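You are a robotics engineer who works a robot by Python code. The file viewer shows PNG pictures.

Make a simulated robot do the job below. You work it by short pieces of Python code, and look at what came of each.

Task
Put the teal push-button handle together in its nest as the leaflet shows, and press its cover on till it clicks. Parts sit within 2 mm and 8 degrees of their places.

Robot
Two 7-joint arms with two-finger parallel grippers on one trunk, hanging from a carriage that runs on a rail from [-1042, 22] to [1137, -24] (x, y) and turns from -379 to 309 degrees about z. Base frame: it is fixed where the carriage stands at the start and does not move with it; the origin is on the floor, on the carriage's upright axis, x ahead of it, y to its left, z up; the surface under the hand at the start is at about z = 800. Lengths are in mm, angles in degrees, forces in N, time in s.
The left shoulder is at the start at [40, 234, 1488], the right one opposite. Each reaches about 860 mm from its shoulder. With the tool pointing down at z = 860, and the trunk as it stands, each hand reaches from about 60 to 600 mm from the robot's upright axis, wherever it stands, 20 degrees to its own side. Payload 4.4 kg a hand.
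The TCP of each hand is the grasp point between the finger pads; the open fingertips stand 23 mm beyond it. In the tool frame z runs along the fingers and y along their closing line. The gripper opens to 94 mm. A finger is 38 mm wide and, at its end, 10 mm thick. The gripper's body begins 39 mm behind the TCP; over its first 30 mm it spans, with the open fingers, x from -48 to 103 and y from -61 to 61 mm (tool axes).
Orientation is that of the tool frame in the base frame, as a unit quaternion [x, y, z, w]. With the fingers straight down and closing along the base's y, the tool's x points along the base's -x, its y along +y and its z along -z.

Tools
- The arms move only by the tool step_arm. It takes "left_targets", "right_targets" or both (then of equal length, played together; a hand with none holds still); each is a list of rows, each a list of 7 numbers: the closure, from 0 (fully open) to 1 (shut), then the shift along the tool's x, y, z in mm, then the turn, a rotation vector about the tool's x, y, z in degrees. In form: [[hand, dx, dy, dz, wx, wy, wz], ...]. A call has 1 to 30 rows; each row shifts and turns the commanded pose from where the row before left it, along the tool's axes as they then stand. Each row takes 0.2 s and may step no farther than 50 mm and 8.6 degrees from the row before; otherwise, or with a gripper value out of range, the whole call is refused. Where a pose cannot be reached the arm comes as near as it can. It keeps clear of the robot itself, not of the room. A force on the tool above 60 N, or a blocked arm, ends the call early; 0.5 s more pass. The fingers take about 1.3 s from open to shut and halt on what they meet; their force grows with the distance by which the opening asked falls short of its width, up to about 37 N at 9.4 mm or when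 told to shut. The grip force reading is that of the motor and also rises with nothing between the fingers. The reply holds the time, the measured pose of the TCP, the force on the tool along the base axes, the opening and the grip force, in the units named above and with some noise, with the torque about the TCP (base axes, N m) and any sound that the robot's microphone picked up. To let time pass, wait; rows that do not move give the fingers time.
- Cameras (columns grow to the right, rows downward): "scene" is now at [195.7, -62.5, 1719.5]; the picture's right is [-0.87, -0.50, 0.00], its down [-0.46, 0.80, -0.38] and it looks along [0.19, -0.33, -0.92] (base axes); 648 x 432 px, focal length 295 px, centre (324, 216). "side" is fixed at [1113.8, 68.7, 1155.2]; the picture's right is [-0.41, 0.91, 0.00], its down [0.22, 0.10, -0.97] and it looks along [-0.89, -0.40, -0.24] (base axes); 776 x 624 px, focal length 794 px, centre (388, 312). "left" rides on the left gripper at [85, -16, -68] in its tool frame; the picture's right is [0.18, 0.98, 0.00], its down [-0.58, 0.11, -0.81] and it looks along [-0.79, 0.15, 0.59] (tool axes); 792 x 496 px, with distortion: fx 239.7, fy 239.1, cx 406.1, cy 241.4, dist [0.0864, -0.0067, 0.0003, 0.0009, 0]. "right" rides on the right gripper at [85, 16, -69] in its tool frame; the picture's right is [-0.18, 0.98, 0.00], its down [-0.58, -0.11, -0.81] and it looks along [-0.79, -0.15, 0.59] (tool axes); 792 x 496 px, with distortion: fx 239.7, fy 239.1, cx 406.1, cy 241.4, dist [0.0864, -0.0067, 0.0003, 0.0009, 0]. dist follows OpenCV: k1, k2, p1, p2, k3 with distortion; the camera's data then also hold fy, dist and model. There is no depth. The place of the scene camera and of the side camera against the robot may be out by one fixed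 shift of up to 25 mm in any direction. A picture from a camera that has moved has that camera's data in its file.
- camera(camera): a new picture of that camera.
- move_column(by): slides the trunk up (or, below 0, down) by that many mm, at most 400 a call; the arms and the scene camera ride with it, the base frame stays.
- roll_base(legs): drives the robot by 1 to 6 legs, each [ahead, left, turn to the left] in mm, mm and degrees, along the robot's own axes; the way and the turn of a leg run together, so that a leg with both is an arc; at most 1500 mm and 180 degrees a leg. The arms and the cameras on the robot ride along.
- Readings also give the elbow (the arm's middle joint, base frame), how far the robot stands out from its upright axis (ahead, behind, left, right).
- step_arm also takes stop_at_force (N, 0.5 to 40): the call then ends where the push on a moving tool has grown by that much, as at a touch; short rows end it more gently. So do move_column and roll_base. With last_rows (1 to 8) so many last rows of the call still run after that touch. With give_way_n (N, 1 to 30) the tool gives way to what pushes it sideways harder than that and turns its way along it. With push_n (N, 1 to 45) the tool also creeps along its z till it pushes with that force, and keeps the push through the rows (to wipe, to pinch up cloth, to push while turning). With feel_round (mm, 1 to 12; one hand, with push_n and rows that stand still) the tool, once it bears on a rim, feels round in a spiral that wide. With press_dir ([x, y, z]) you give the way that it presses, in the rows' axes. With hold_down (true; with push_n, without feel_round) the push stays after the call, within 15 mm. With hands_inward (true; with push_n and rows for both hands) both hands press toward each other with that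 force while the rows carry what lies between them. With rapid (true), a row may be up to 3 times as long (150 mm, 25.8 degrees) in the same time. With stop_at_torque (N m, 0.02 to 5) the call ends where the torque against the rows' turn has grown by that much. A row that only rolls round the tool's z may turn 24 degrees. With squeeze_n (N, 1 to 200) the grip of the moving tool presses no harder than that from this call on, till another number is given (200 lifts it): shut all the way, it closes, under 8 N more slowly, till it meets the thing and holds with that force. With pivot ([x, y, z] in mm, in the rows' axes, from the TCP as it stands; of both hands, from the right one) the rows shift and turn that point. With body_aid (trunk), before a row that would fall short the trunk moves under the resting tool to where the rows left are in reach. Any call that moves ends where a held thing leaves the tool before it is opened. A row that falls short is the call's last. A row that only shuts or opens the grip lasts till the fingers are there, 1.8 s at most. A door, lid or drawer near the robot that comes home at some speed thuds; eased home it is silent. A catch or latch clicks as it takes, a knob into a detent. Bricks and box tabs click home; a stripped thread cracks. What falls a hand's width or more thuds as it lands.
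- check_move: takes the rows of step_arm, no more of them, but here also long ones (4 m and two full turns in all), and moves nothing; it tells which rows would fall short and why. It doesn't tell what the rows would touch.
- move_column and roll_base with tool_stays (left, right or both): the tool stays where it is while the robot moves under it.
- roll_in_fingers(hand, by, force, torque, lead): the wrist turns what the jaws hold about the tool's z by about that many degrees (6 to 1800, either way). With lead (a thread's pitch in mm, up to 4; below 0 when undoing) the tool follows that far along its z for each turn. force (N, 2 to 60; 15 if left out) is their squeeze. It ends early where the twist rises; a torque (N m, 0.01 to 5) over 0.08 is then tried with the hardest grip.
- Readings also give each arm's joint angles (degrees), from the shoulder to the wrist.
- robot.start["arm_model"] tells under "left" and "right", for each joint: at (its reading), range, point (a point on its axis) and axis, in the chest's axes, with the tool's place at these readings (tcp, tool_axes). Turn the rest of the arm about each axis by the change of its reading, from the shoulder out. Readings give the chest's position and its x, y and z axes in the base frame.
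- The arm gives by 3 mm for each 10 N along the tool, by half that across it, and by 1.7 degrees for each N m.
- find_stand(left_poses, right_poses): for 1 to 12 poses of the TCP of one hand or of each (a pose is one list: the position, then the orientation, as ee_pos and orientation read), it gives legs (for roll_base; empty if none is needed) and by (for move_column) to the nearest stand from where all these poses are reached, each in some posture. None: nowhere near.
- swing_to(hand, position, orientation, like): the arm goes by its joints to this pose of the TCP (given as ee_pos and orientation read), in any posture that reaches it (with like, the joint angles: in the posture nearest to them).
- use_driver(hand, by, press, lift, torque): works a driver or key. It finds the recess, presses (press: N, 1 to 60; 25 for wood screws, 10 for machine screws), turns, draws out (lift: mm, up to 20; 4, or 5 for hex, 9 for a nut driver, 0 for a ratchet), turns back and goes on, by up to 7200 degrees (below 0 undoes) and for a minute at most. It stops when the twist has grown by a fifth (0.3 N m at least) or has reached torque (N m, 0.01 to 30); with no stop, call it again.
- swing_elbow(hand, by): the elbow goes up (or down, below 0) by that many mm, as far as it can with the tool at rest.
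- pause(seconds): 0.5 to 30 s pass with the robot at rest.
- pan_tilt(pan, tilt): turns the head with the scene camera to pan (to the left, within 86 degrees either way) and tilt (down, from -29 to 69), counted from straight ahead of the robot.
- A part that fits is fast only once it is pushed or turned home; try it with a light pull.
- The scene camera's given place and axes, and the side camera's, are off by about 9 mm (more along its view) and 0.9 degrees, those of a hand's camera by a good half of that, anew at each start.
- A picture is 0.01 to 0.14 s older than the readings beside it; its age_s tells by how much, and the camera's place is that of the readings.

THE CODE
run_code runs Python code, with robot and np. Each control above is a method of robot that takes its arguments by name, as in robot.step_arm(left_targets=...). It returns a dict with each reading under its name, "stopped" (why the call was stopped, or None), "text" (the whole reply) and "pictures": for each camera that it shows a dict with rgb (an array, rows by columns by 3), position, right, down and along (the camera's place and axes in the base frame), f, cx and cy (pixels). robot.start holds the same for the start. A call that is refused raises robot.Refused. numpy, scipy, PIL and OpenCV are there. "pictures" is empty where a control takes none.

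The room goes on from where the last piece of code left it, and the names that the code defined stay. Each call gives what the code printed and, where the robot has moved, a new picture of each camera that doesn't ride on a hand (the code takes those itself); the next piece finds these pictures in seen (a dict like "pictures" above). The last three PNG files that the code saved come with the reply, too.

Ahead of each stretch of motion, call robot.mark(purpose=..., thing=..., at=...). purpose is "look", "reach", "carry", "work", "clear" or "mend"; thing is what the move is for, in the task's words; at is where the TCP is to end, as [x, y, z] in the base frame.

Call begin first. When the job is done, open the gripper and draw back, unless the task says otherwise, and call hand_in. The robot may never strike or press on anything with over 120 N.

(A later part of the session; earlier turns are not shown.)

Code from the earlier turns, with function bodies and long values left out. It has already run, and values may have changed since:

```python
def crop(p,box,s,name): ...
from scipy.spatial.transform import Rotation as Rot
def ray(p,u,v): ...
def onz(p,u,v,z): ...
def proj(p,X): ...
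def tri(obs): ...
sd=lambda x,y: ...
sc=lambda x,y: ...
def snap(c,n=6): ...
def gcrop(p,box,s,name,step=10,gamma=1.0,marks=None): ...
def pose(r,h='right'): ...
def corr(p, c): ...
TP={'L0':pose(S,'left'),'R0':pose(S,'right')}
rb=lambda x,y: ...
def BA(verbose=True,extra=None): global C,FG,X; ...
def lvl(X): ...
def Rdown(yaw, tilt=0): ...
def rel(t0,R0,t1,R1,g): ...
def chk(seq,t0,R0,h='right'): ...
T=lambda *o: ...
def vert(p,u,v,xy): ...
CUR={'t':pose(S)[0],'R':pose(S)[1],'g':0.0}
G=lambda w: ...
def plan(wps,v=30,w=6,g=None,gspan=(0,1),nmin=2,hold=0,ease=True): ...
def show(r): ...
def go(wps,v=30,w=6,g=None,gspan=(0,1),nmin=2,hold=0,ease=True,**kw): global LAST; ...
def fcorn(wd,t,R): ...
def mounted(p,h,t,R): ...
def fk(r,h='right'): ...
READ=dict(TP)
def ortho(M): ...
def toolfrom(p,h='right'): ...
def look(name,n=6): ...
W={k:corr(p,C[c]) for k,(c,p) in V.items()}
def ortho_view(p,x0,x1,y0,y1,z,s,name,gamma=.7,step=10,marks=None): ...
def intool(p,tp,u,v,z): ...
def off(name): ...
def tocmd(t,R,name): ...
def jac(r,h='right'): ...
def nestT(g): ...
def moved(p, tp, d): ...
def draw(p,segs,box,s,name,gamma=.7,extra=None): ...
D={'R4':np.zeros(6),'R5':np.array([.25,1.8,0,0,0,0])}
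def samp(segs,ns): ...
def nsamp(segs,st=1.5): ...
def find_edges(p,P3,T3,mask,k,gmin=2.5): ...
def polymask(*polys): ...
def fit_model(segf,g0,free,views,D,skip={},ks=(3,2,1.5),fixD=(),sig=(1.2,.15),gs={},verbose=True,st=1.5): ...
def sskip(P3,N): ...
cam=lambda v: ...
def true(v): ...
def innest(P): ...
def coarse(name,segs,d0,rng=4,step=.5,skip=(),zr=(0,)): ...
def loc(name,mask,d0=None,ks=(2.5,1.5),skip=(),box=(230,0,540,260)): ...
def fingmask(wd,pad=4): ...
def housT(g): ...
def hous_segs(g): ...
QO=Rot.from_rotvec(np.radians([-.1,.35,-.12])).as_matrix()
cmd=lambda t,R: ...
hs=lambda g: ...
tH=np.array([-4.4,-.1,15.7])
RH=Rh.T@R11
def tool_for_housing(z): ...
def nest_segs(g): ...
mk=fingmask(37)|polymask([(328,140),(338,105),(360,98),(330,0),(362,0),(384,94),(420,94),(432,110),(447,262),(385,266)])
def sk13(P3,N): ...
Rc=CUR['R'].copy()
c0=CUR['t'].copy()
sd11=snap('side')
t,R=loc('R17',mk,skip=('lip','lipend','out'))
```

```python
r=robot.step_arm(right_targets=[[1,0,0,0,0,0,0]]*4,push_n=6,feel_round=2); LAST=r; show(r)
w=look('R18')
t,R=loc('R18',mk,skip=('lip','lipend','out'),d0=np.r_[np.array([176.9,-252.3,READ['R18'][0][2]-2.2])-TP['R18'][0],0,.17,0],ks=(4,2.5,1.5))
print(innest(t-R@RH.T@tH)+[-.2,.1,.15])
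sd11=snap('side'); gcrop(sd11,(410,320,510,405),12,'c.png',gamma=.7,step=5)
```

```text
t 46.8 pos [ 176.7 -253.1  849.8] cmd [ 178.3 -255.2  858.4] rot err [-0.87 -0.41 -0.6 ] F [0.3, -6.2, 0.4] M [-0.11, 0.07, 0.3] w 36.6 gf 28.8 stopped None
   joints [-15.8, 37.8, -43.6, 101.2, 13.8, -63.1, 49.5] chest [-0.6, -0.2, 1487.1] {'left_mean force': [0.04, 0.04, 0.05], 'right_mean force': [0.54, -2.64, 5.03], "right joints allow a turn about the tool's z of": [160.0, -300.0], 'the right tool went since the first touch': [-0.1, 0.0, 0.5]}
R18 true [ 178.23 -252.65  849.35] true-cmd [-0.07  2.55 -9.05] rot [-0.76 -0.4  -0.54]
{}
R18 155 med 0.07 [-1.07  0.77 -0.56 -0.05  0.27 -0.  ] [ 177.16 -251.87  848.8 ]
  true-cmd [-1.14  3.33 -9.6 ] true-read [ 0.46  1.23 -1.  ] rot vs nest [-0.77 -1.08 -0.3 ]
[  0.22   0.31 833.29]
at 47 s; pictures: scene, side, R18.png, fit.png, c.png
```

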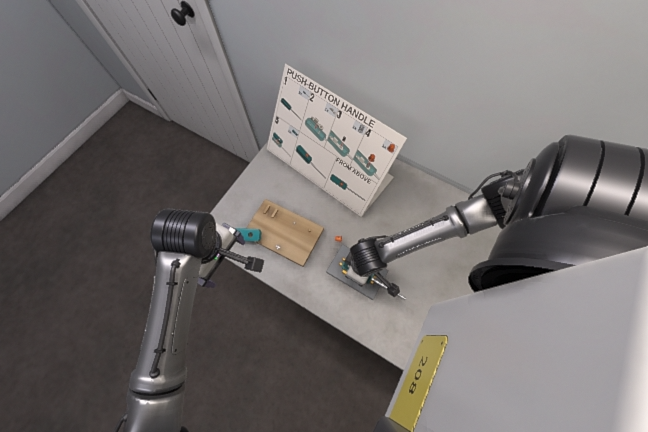

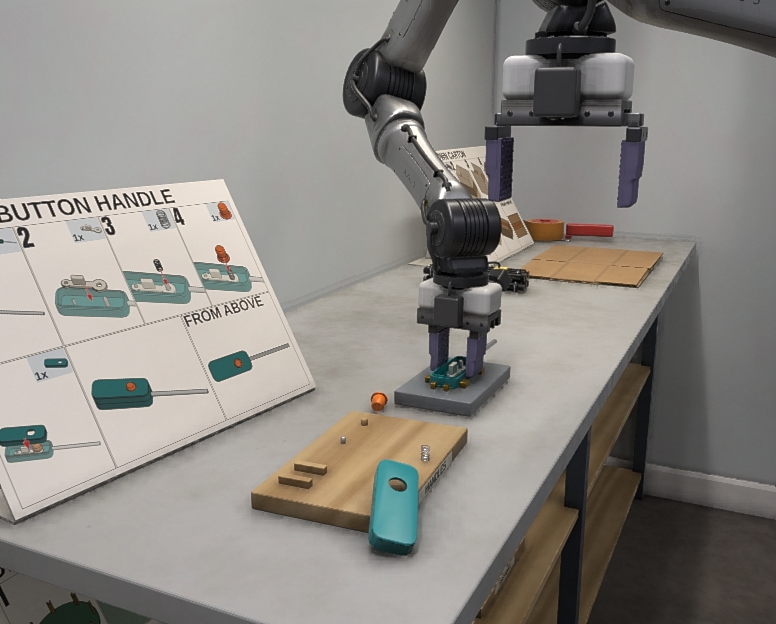

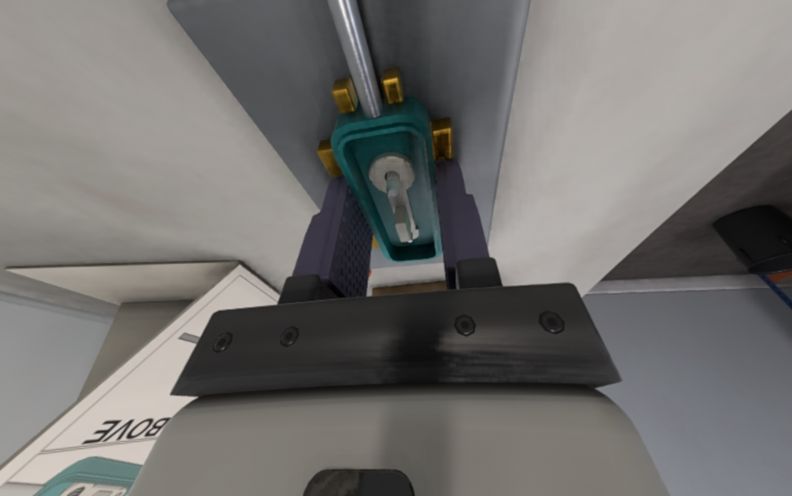

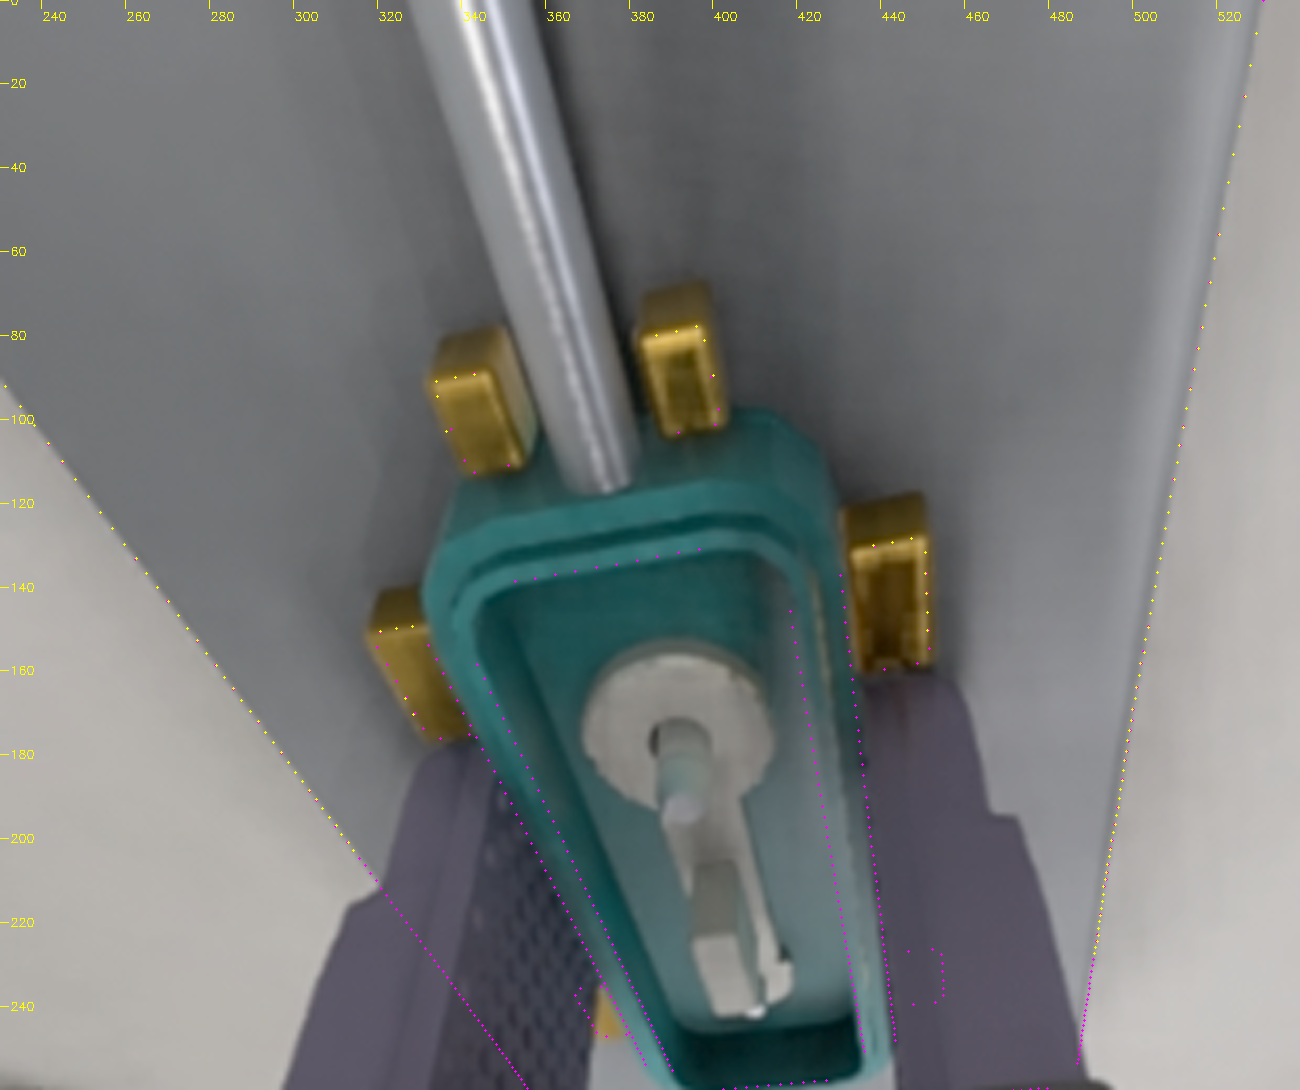

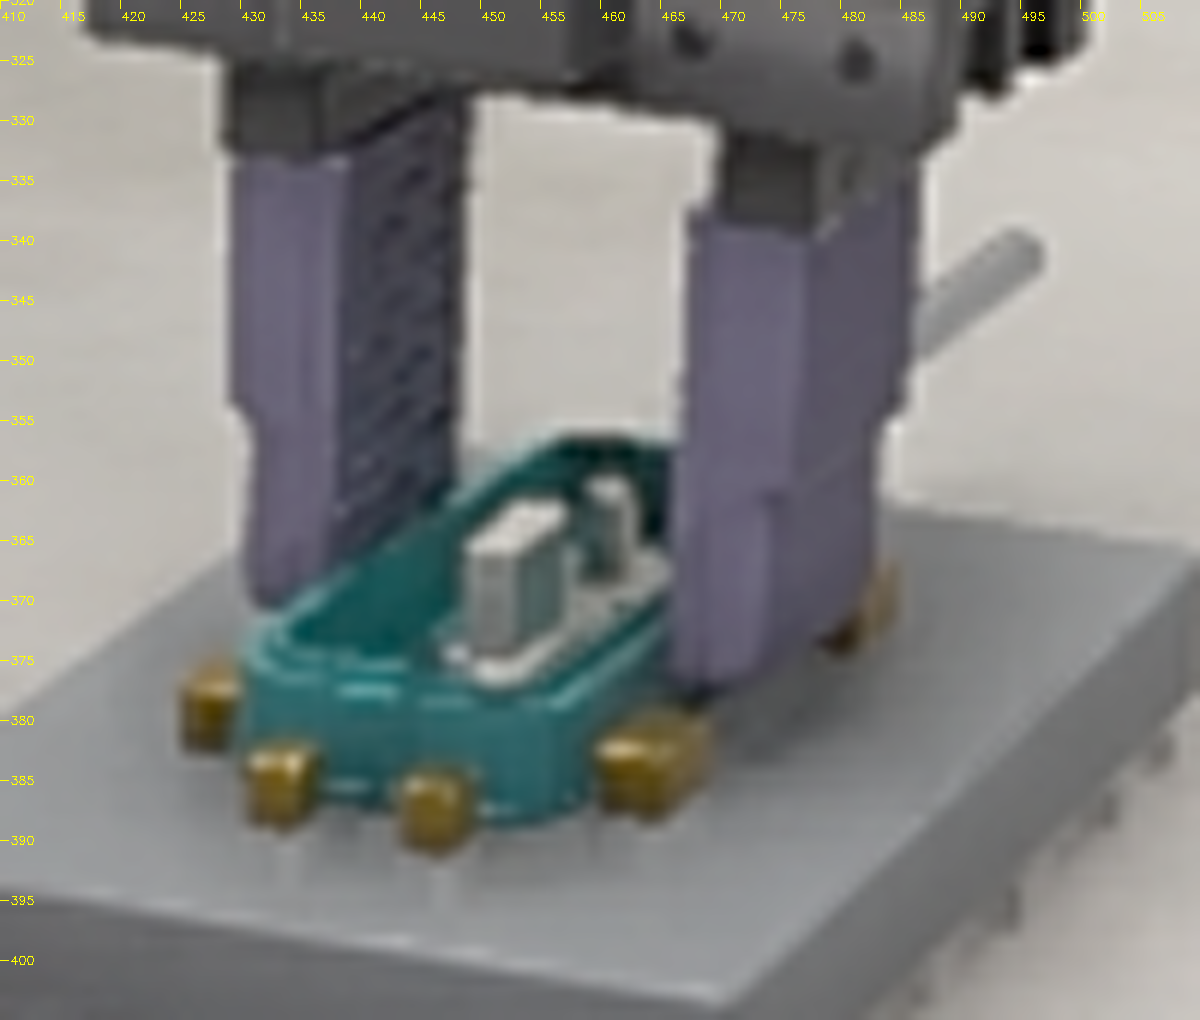

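```python
robot.mark(purpose='clear',thing='handle housing',at=[178,-254,880])
r=robot.step_arm(right_targets=[[G(50),0,0,0,0,0,0]]); LAST=r; CUR['g']=G(50); CUR['t'],CUR['R']=pose(r); show(r)
w=look('R19')
t,R=loc('R19',fingmask(r['right_grip_width']),skip=('lip','lipend','out'))
sd11=snap('side'); W['side19']=corr(sd11,C['side'])
HG3=dict(hx=181.27,hy=-252.32,hz=832.75,yaw=-1.59,pit=0,rol=0,li=43.5,H=15.0)
HG3,E=fit_model(hous_segs,HG3,['hx','hy','hz','yaw','pit','rol'],['R19'],D,skip={'R19':('bot-1','oend+1','bend+1','bot+1','out+1','bend-1')},fixD=('R19',),ks=(2.5,1.5),gs=dict(hz=1,pit=1,rol=1))
draw(W['side19'],hous_segs(dict(hx=181.27,hy=-252.32,hz=832.75,yaw=-1.59,pit=0,rol=0,li=43.5,H=15.0)),(415,330,505,400),13,'b.png')
```

```text
t 48.0 pos [ 178.9 -251.7  851.3] cmd [ 178.9 -251.7  851.3] rot err [0. 0. 0.] F [0.0, 0.2, 0.3] M [0.02, -0.02, 0.04] w 49.9 gf 0.1 stopped None
   joints [-15.7, 37.8, -43.7, 101.2, 13.7, -63.5, 49.5] chest [0.6, 0.1, 1487.8] {'left_mean force': [-0.2, 0.0, -0.52], 'right_mean force': [-0.25, -0.99, 0.1], "right joints allow a turn about the tool's z of": [160.0, -300.0]}
R19 true [ 178.28 -252.02  849.52] true-cmd [-0.62 -0.32 -1.78] rot [ 0.12  0.15 -0.  ]
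{}
R19 175 med 0.08 [-0.46  1.79 -0.61 -0.04  0.24  0.03] [ 177.82 -250.23  848.91]
  true-cmd [-1.08  1.47 -2.39] true-read [-1.08  1.47 -2.39] rot vs nest [-0.98 -0.98 -0.21]
{'hx': 181.77, 'hy': -251.97, 'hz': 832.66, 'yaw': -1.79, 'pit': 0.28, 'rol': -0.36}
R19 147 med 0.13 [-0.46  1.79 -0.61 -0.04  0.24  0.03] [ 177.82 -250.23  848.91]
at 48 s; pictures: scene, side, R19.png, fit.png, b.png
```

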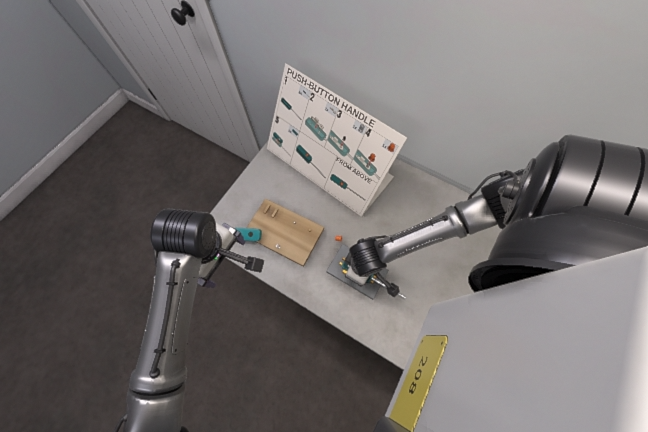

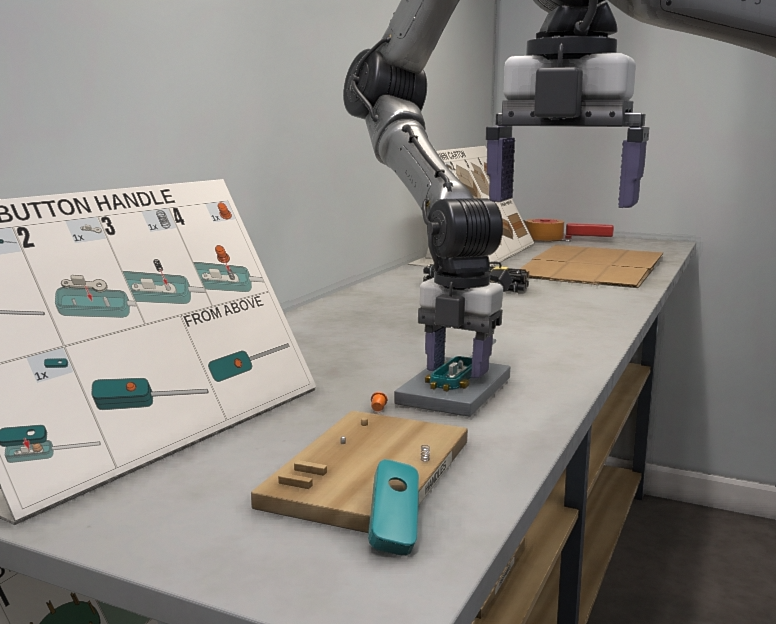

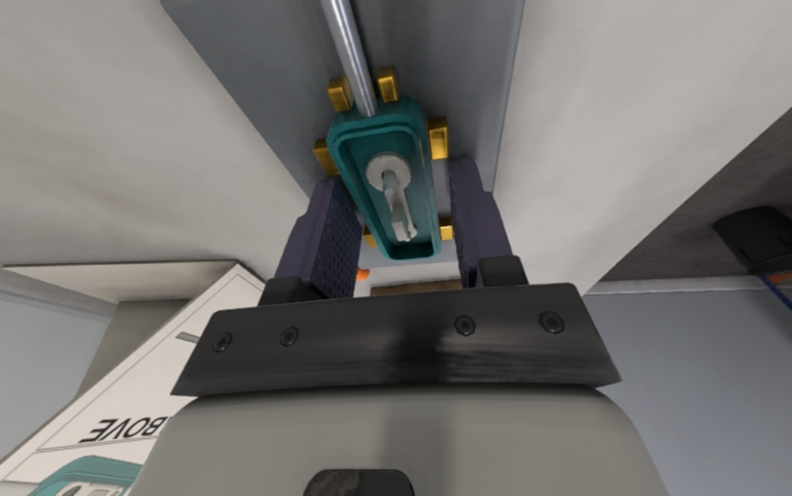

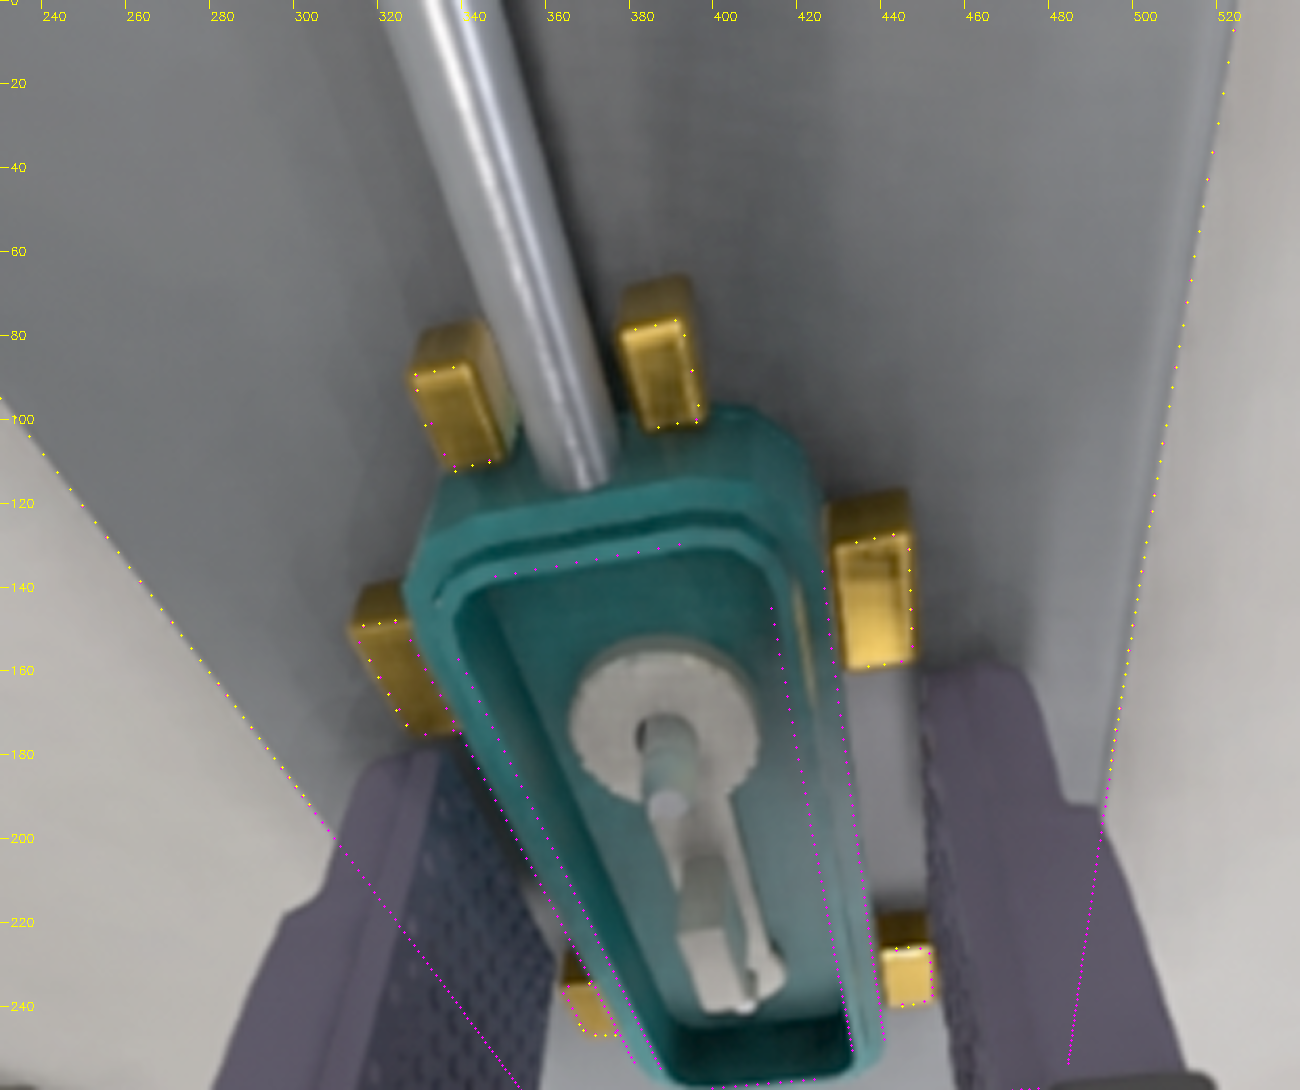

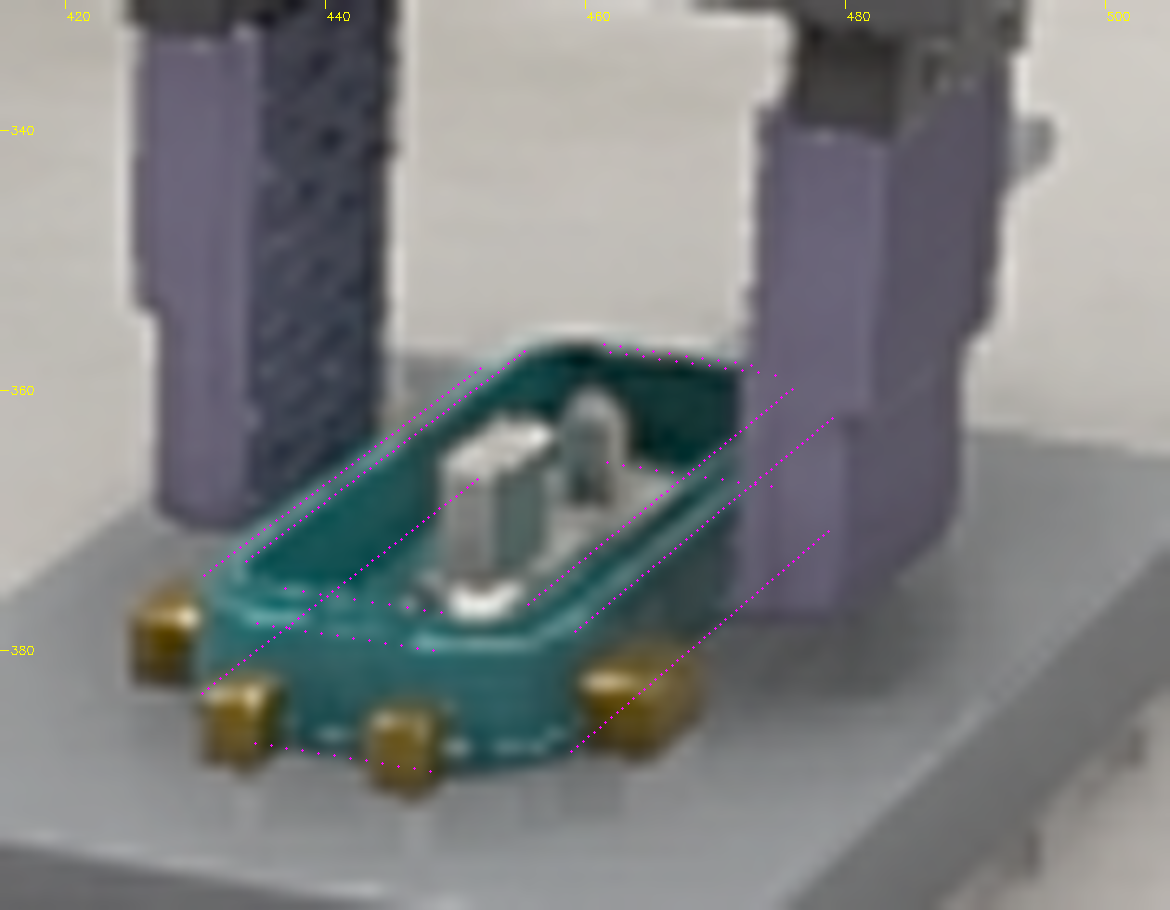

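```python
NGH=dict(HG3)
CUR['t']=true('R19')[0]-np.array([-.9,2.7,-2.1]); CUR['R']=QO.T@true('R19')[1]
print(CUR['t'])
robot.mark(purpose='reach',thing='spring',at=[441,-200.8,848.7])
Rs=QO.T@Rdown(-1.6)
r=go([(CUR['t']+[0,0,20],CUR['R']),((200,-248,890),Rs),((310,-226,895),Rs),((425,-202,880),Rs),((441,-200.8,862),Rs),((441,-200.8,848.7),Rs)],v=26,g=G(24),gspan=(.3,.75))
w=look('R20')
m=proj(w,np.array([X['spring top'],X['spring top']-[0,0,14.8]])); print(m)
gcrop(w,(345,125,455,235),10,'a.png',gamma=.8,marks=m)
sd20=snap('side'); gcrop(sd20,(390,410,460,480),14,'b.png',gamma=.7,step=5)
```

```text
[ 178.72 -252.93  851.01]
t 51.4 pos [ 438.5 -195.2  847.9] cmd [ 441.  -200.8  848.7] rot err [ 0.7   0.22 -0.01] F [-0.3, 0.0, 0.1] M [0.0, 0.05, 0.01] w 24.6 gf 0.0 stopped None
   joints [18.0, 18.0, -42.7, 65.3, 27.7, -68.8, 30.4] chest [0.5, 0.2, 1487.9] {"right joints allow a turn about the tool's z of": [170.0, -230.0]}
R20 true [ 438.15 -195.7   846.41] true-cmd [-2.85  5.1  -2.29] rot [0.73 0.37 0.06]
[[390.48 197.28]
 [391.12 176.24]]
at 51 s; pictures: scene, side, R20.png, a.png, b.png
```

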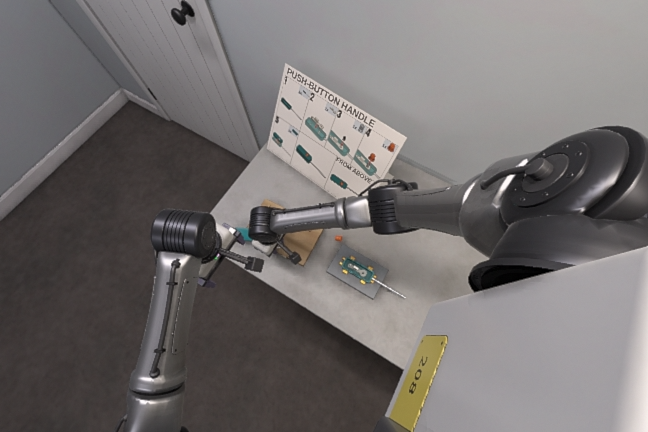

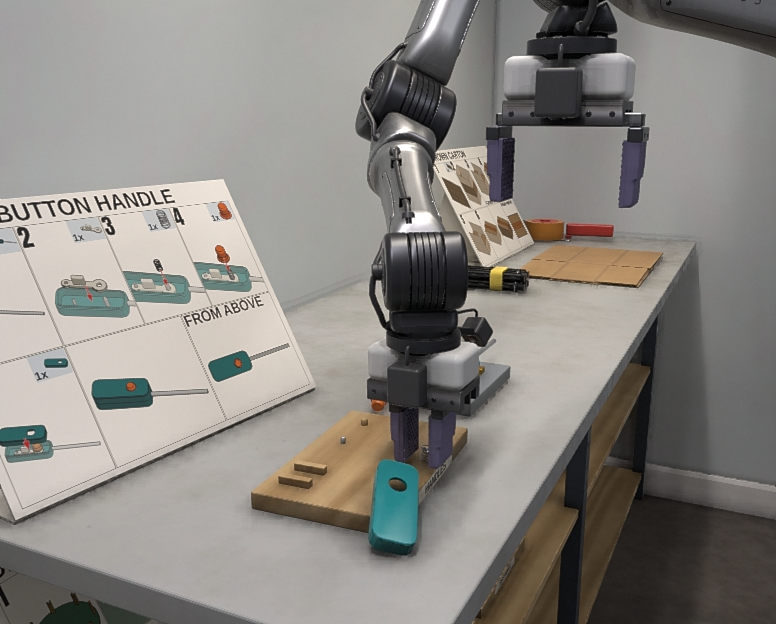

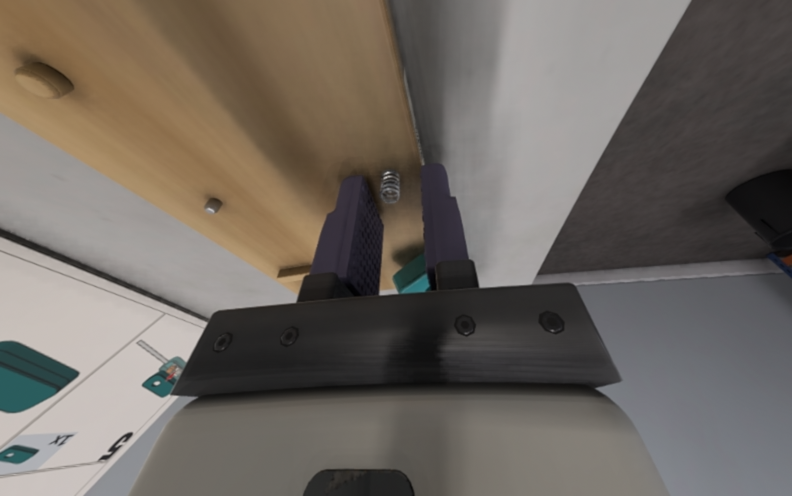

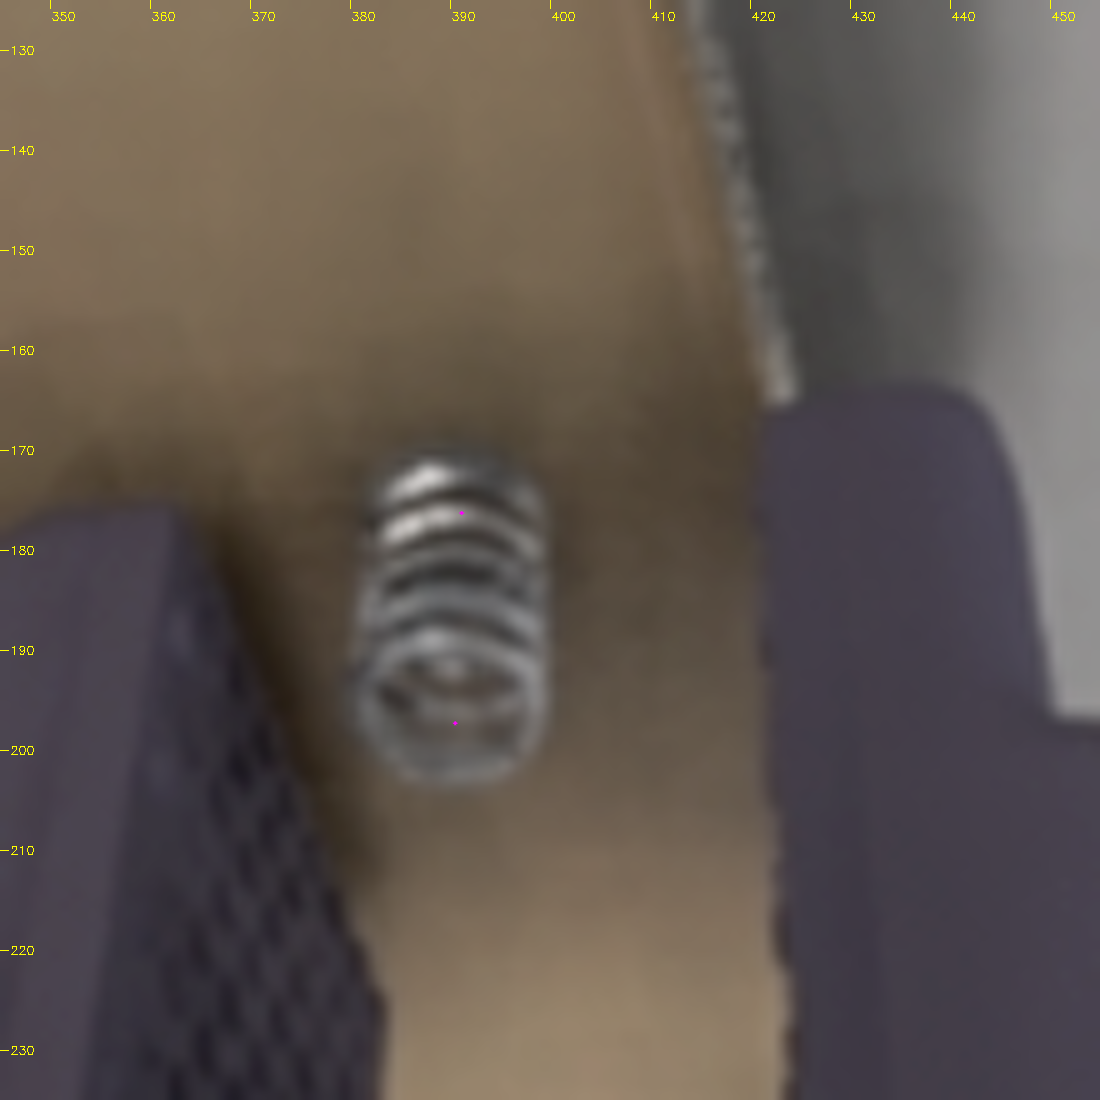

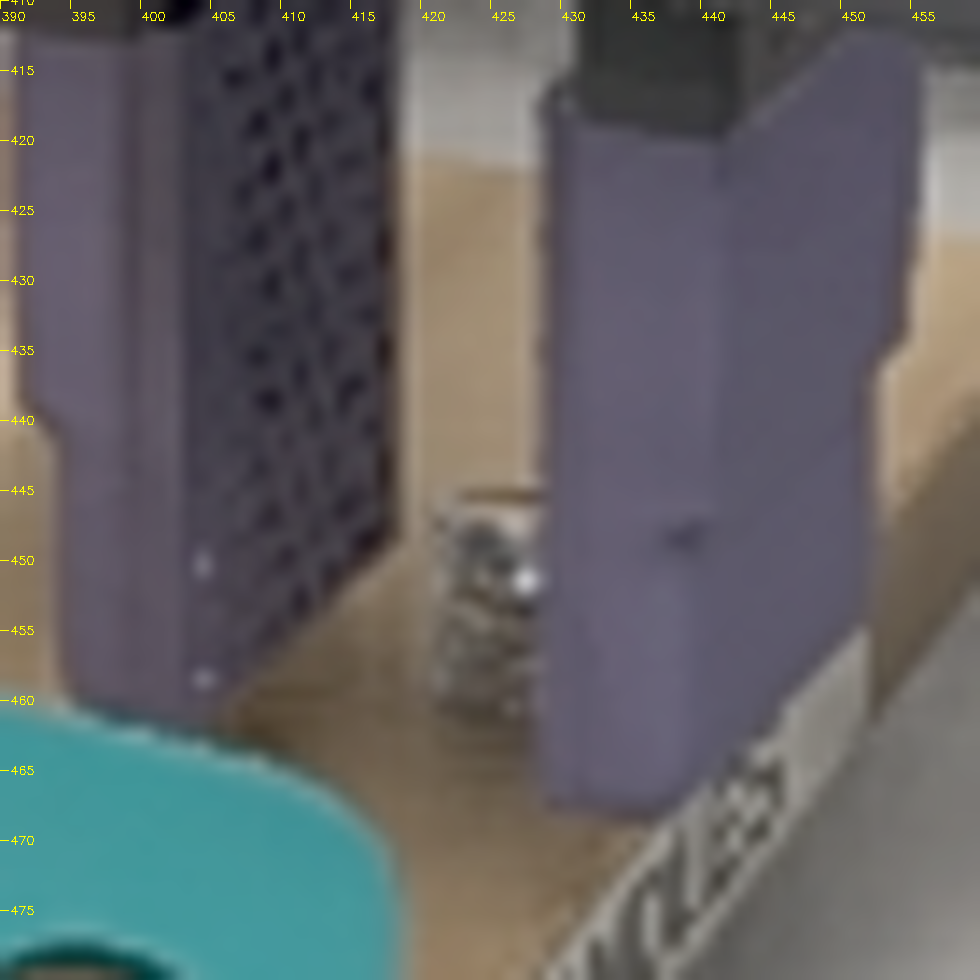

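```python
t,R=TP['R20']
sp=tri([(w,390.1,196),(W['R9'],400.3,171.3),(W['R1'],566,46.5),(W['side0'],425.6,446.9)]); print(sp)
a=intool(w,TP['R20'],390.1,196,16.6); print('top in tool',a,'side check',proj(W['side0'],fcorn(24.6,t,R)))
CUR['t'],CUR['R']=np.array([438.9,-196.5,848.3]),pose(LAST)[1]
top=t+R@a
Rw=Rdown(-1.6); tw=top-Rw@np.array([11.5,.3,17.0]); print('shift',tw-t)
r=go([(CUR['t']+(tw-t),Rot.from_rotvec(np.radians([0,-.25,.1])).as_matrix()@Rw)],nmin=2,g=G(18))
w=look('R21'); gcrop(w,(345,125,455,235),10,'a.png',gamma=.8)
```

```text
(array([ 428.18, -197.53,  830.25]), [np.float64(0.2), np.float64(0.8), np.float64(0.6), np.float64(0.5)])
top in tool [ 9.51 -2.28 16.6 ] side check [[418.31 448.18]
 [442.98 452.64]
 [403.16 462.38]
 [428.66 467.23]]
shift [ 1.92 -2.42  0.38]
t 52.5 pos [ 441.4 -197.5  849.2] cmd [ 440.82 -198.92  848.68] rot err [-0.    0.02  0.12] F [-0.2, 0.1, -0.5] M [0.02, 0.03, -0.01] w 17.7 gf 0.1 stopped None
   joints [18.2, 18.0, -42.9, 65.3, 27.0, -69.2, 30.8] chest [0.5, 0.1, 1487.8] {"right joints allow a turn about the tool's z of": [170.0, -230.0]}
R21 true [ 441.34 -197.43  846.  ] true-cmd [ 0.52  1.49 -2.68] rot [ 0.06 -0.03  0.14]
at 52 s; pictures: scene, side, R21.png, a.png
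```

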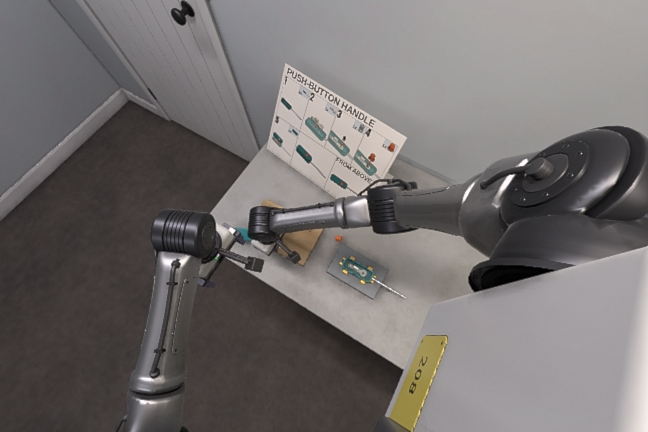

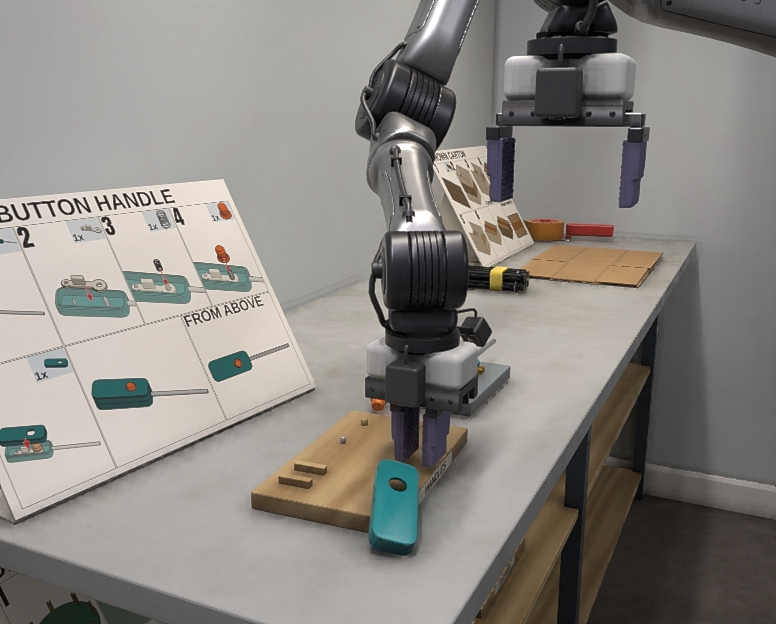

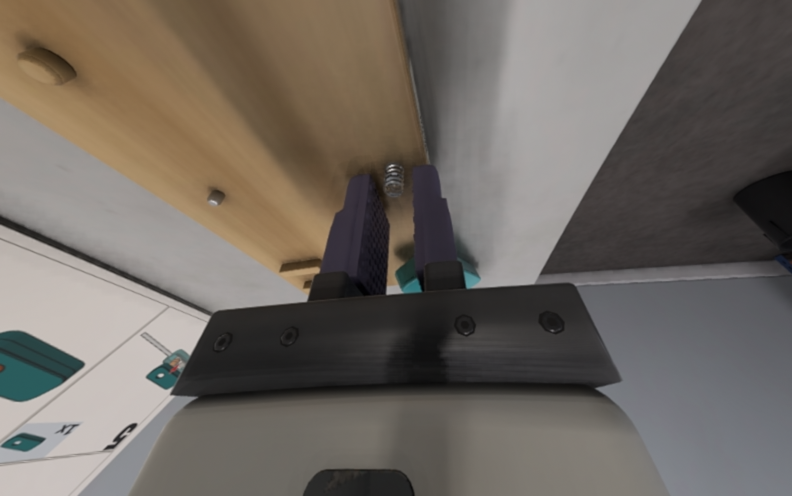

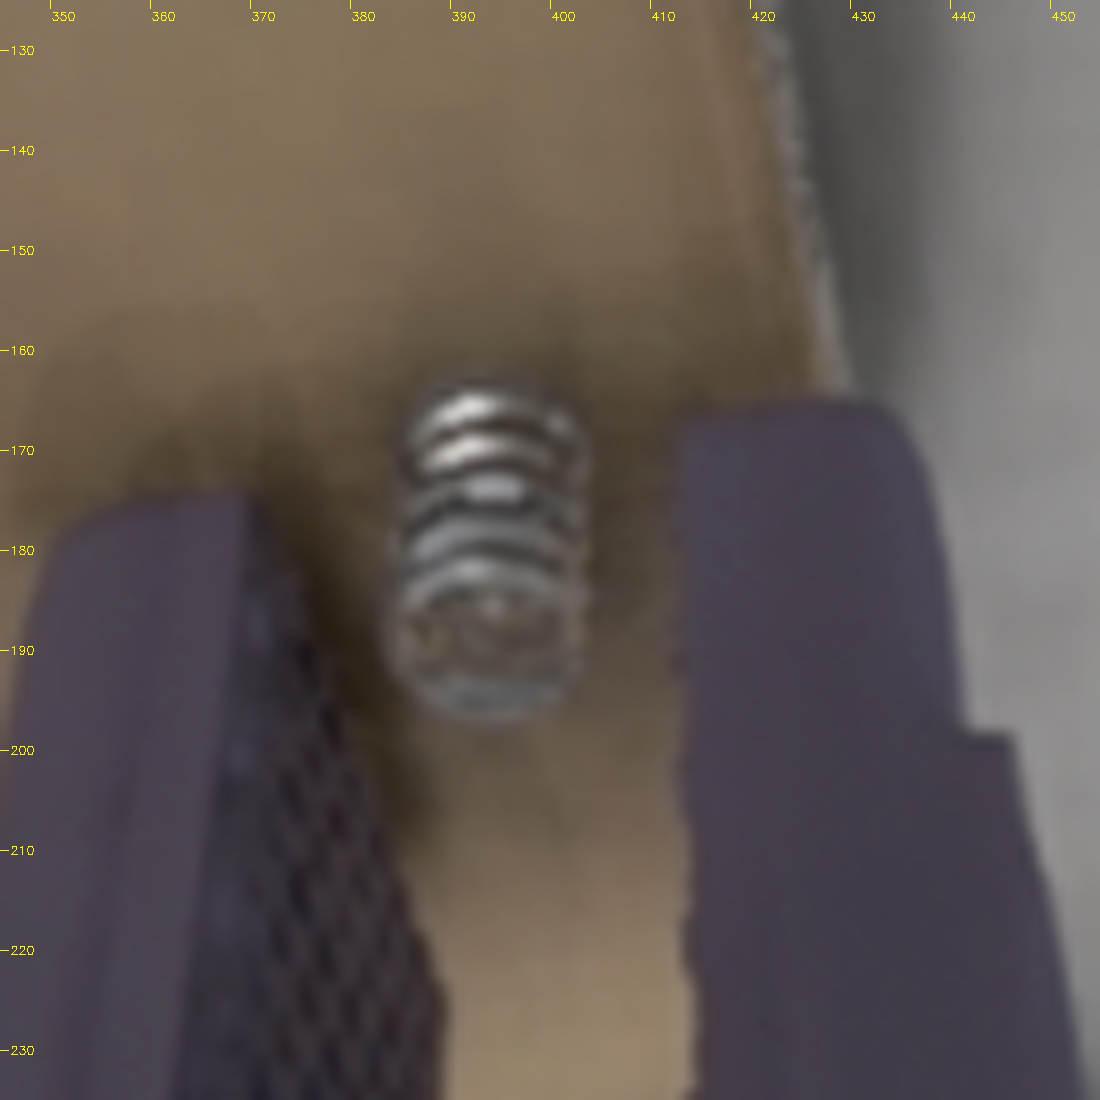

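```python
print(intool(w,TP['R21'],393.8,189.2,16.6))
r=robot.step_arm(right_targets=[[1,0,0,0,0,0,0]],squeeze_n=10); LAST=r; CUR['g']=1.0; show(r)
w=look('R22'); gcrop(w,(345,125,455,235),10,'a.png',gamma=.6)
```

```text
[13.16  0.32 16.6 ]
t 53.6 pos [ 441.5 -197.6  849.2] cmd [ 440.82 -198.92  848.68] rot err [-0.12 -0.21  0.12] F [-0.8, 0.0, 0.8] M [0.0, 0.0, 0.0] w 7.9 gf 26.2 stopped None
   joints [18.2, 18.0, -42.9, 65.3, 27.0, -69.2, 30.8] chest [0.6, 0.2, 1487.8] {'left_mean force': [-0.01, -0.12, -0.05], 'right_mean force': [-0.04, 0.04, -0.18], "right joints allow a turn about the tool's z of": [170.0, -230.0]}
R22 true [ 441.45 -197.44  845.92] true-cmd [ 0.63  1.48 -2.76] rot [ 0.06 -0.05  0.14]
at 54 s; pictures: scene, side, R22.png, a.png
```

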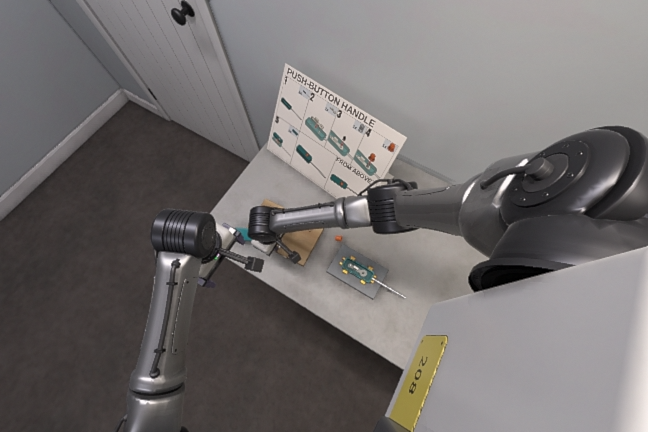

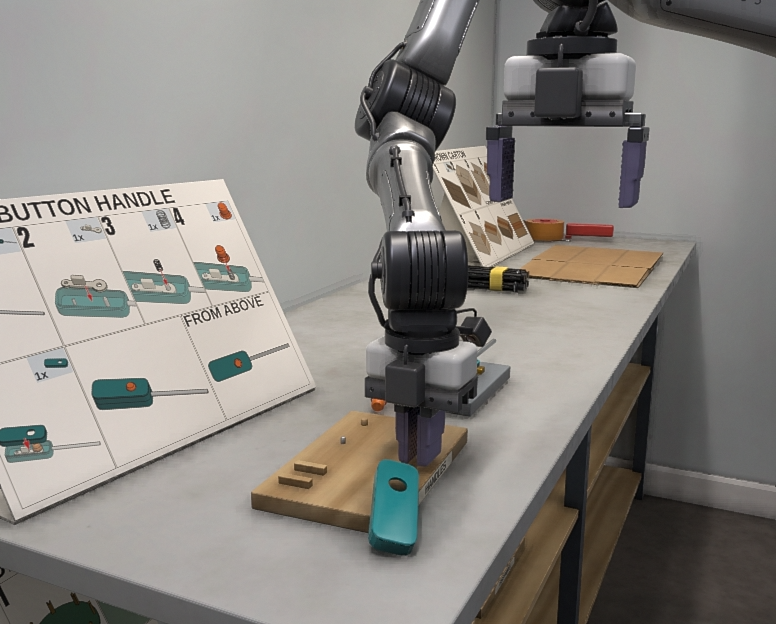

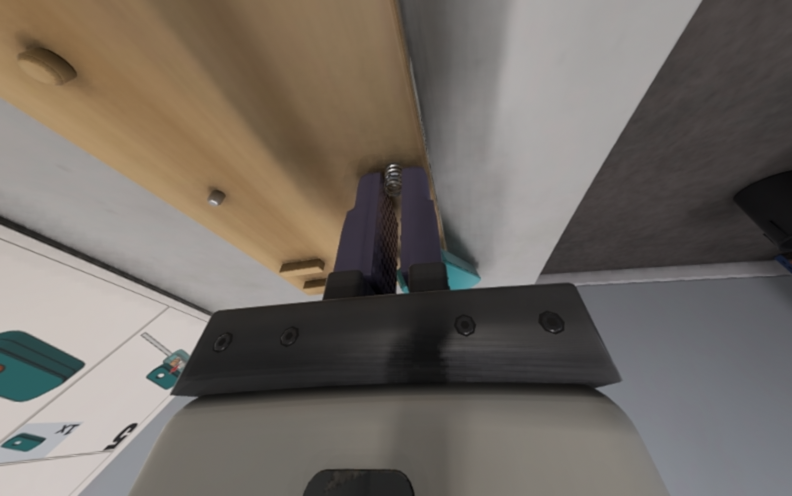

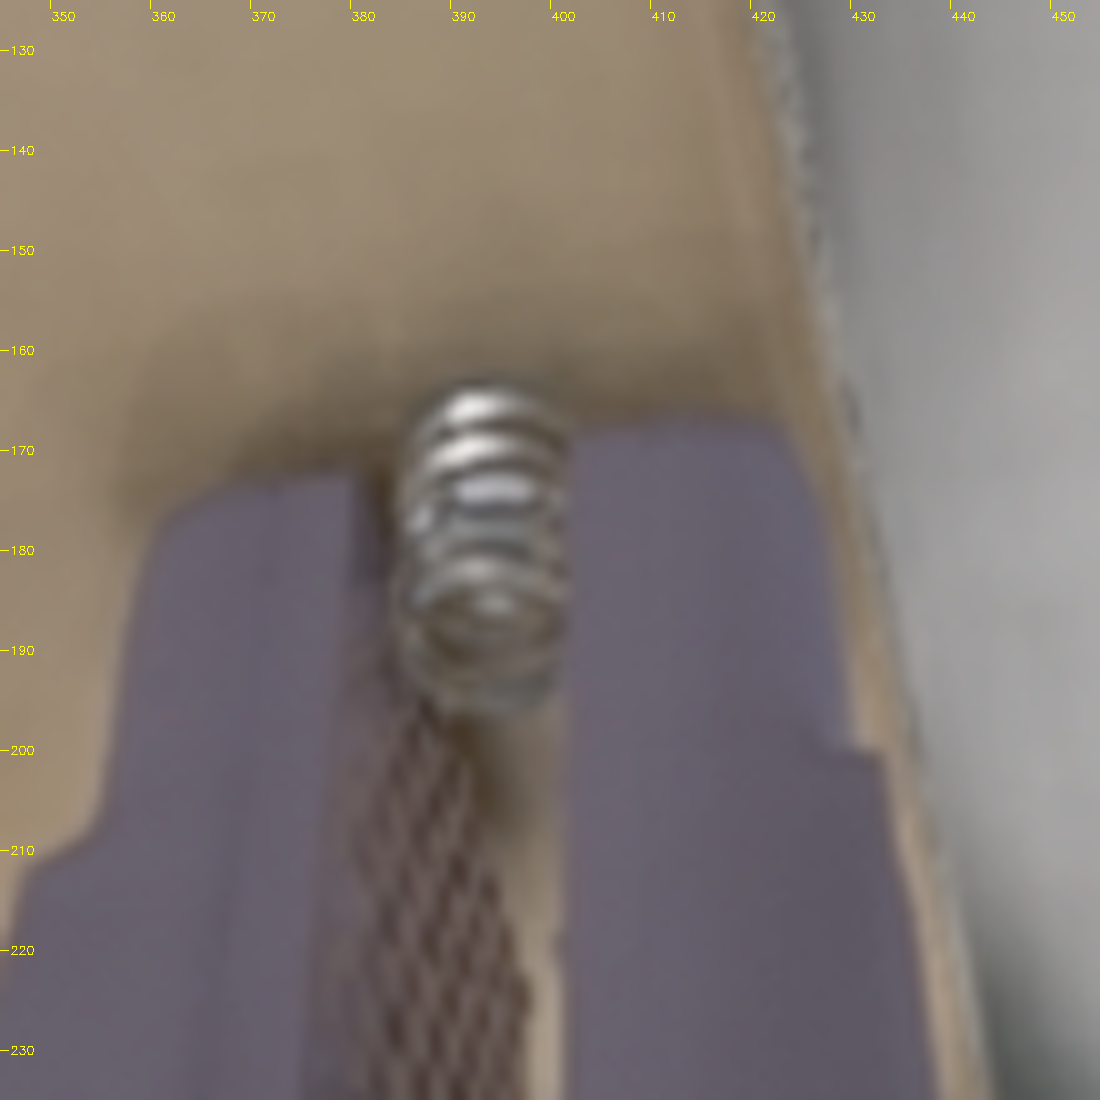

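```python
sd22=snap('side',10); W['side22']=corr(sd22,C['side'])
t,R=TP['R22']
m=proj(W['side22'],fcorn(7.9,t,R)); print(m)
gcrop(sd22,(390,420,460,480),16,'b.png',gamma=.7,step=5,marks=m)
# localise the hand on the board's pin, peg and edge
gcrop(w,(0,30,240,220),5,'c.png',gamma=.8,step=20,marks=proj(w,np.array([X['pin'],X['peg']])))
print(proj(w,np.array([X['pin'],X['peg']])))
```

```text
[[422.79 451.01]
 [431.97 452.8 ]
 [407.76 465.23]
 [417.25 467.17]]
[[211.74 204.94]
 [ 36.2   74.78]]
at 54 s; pictures: b.png, c.png
```

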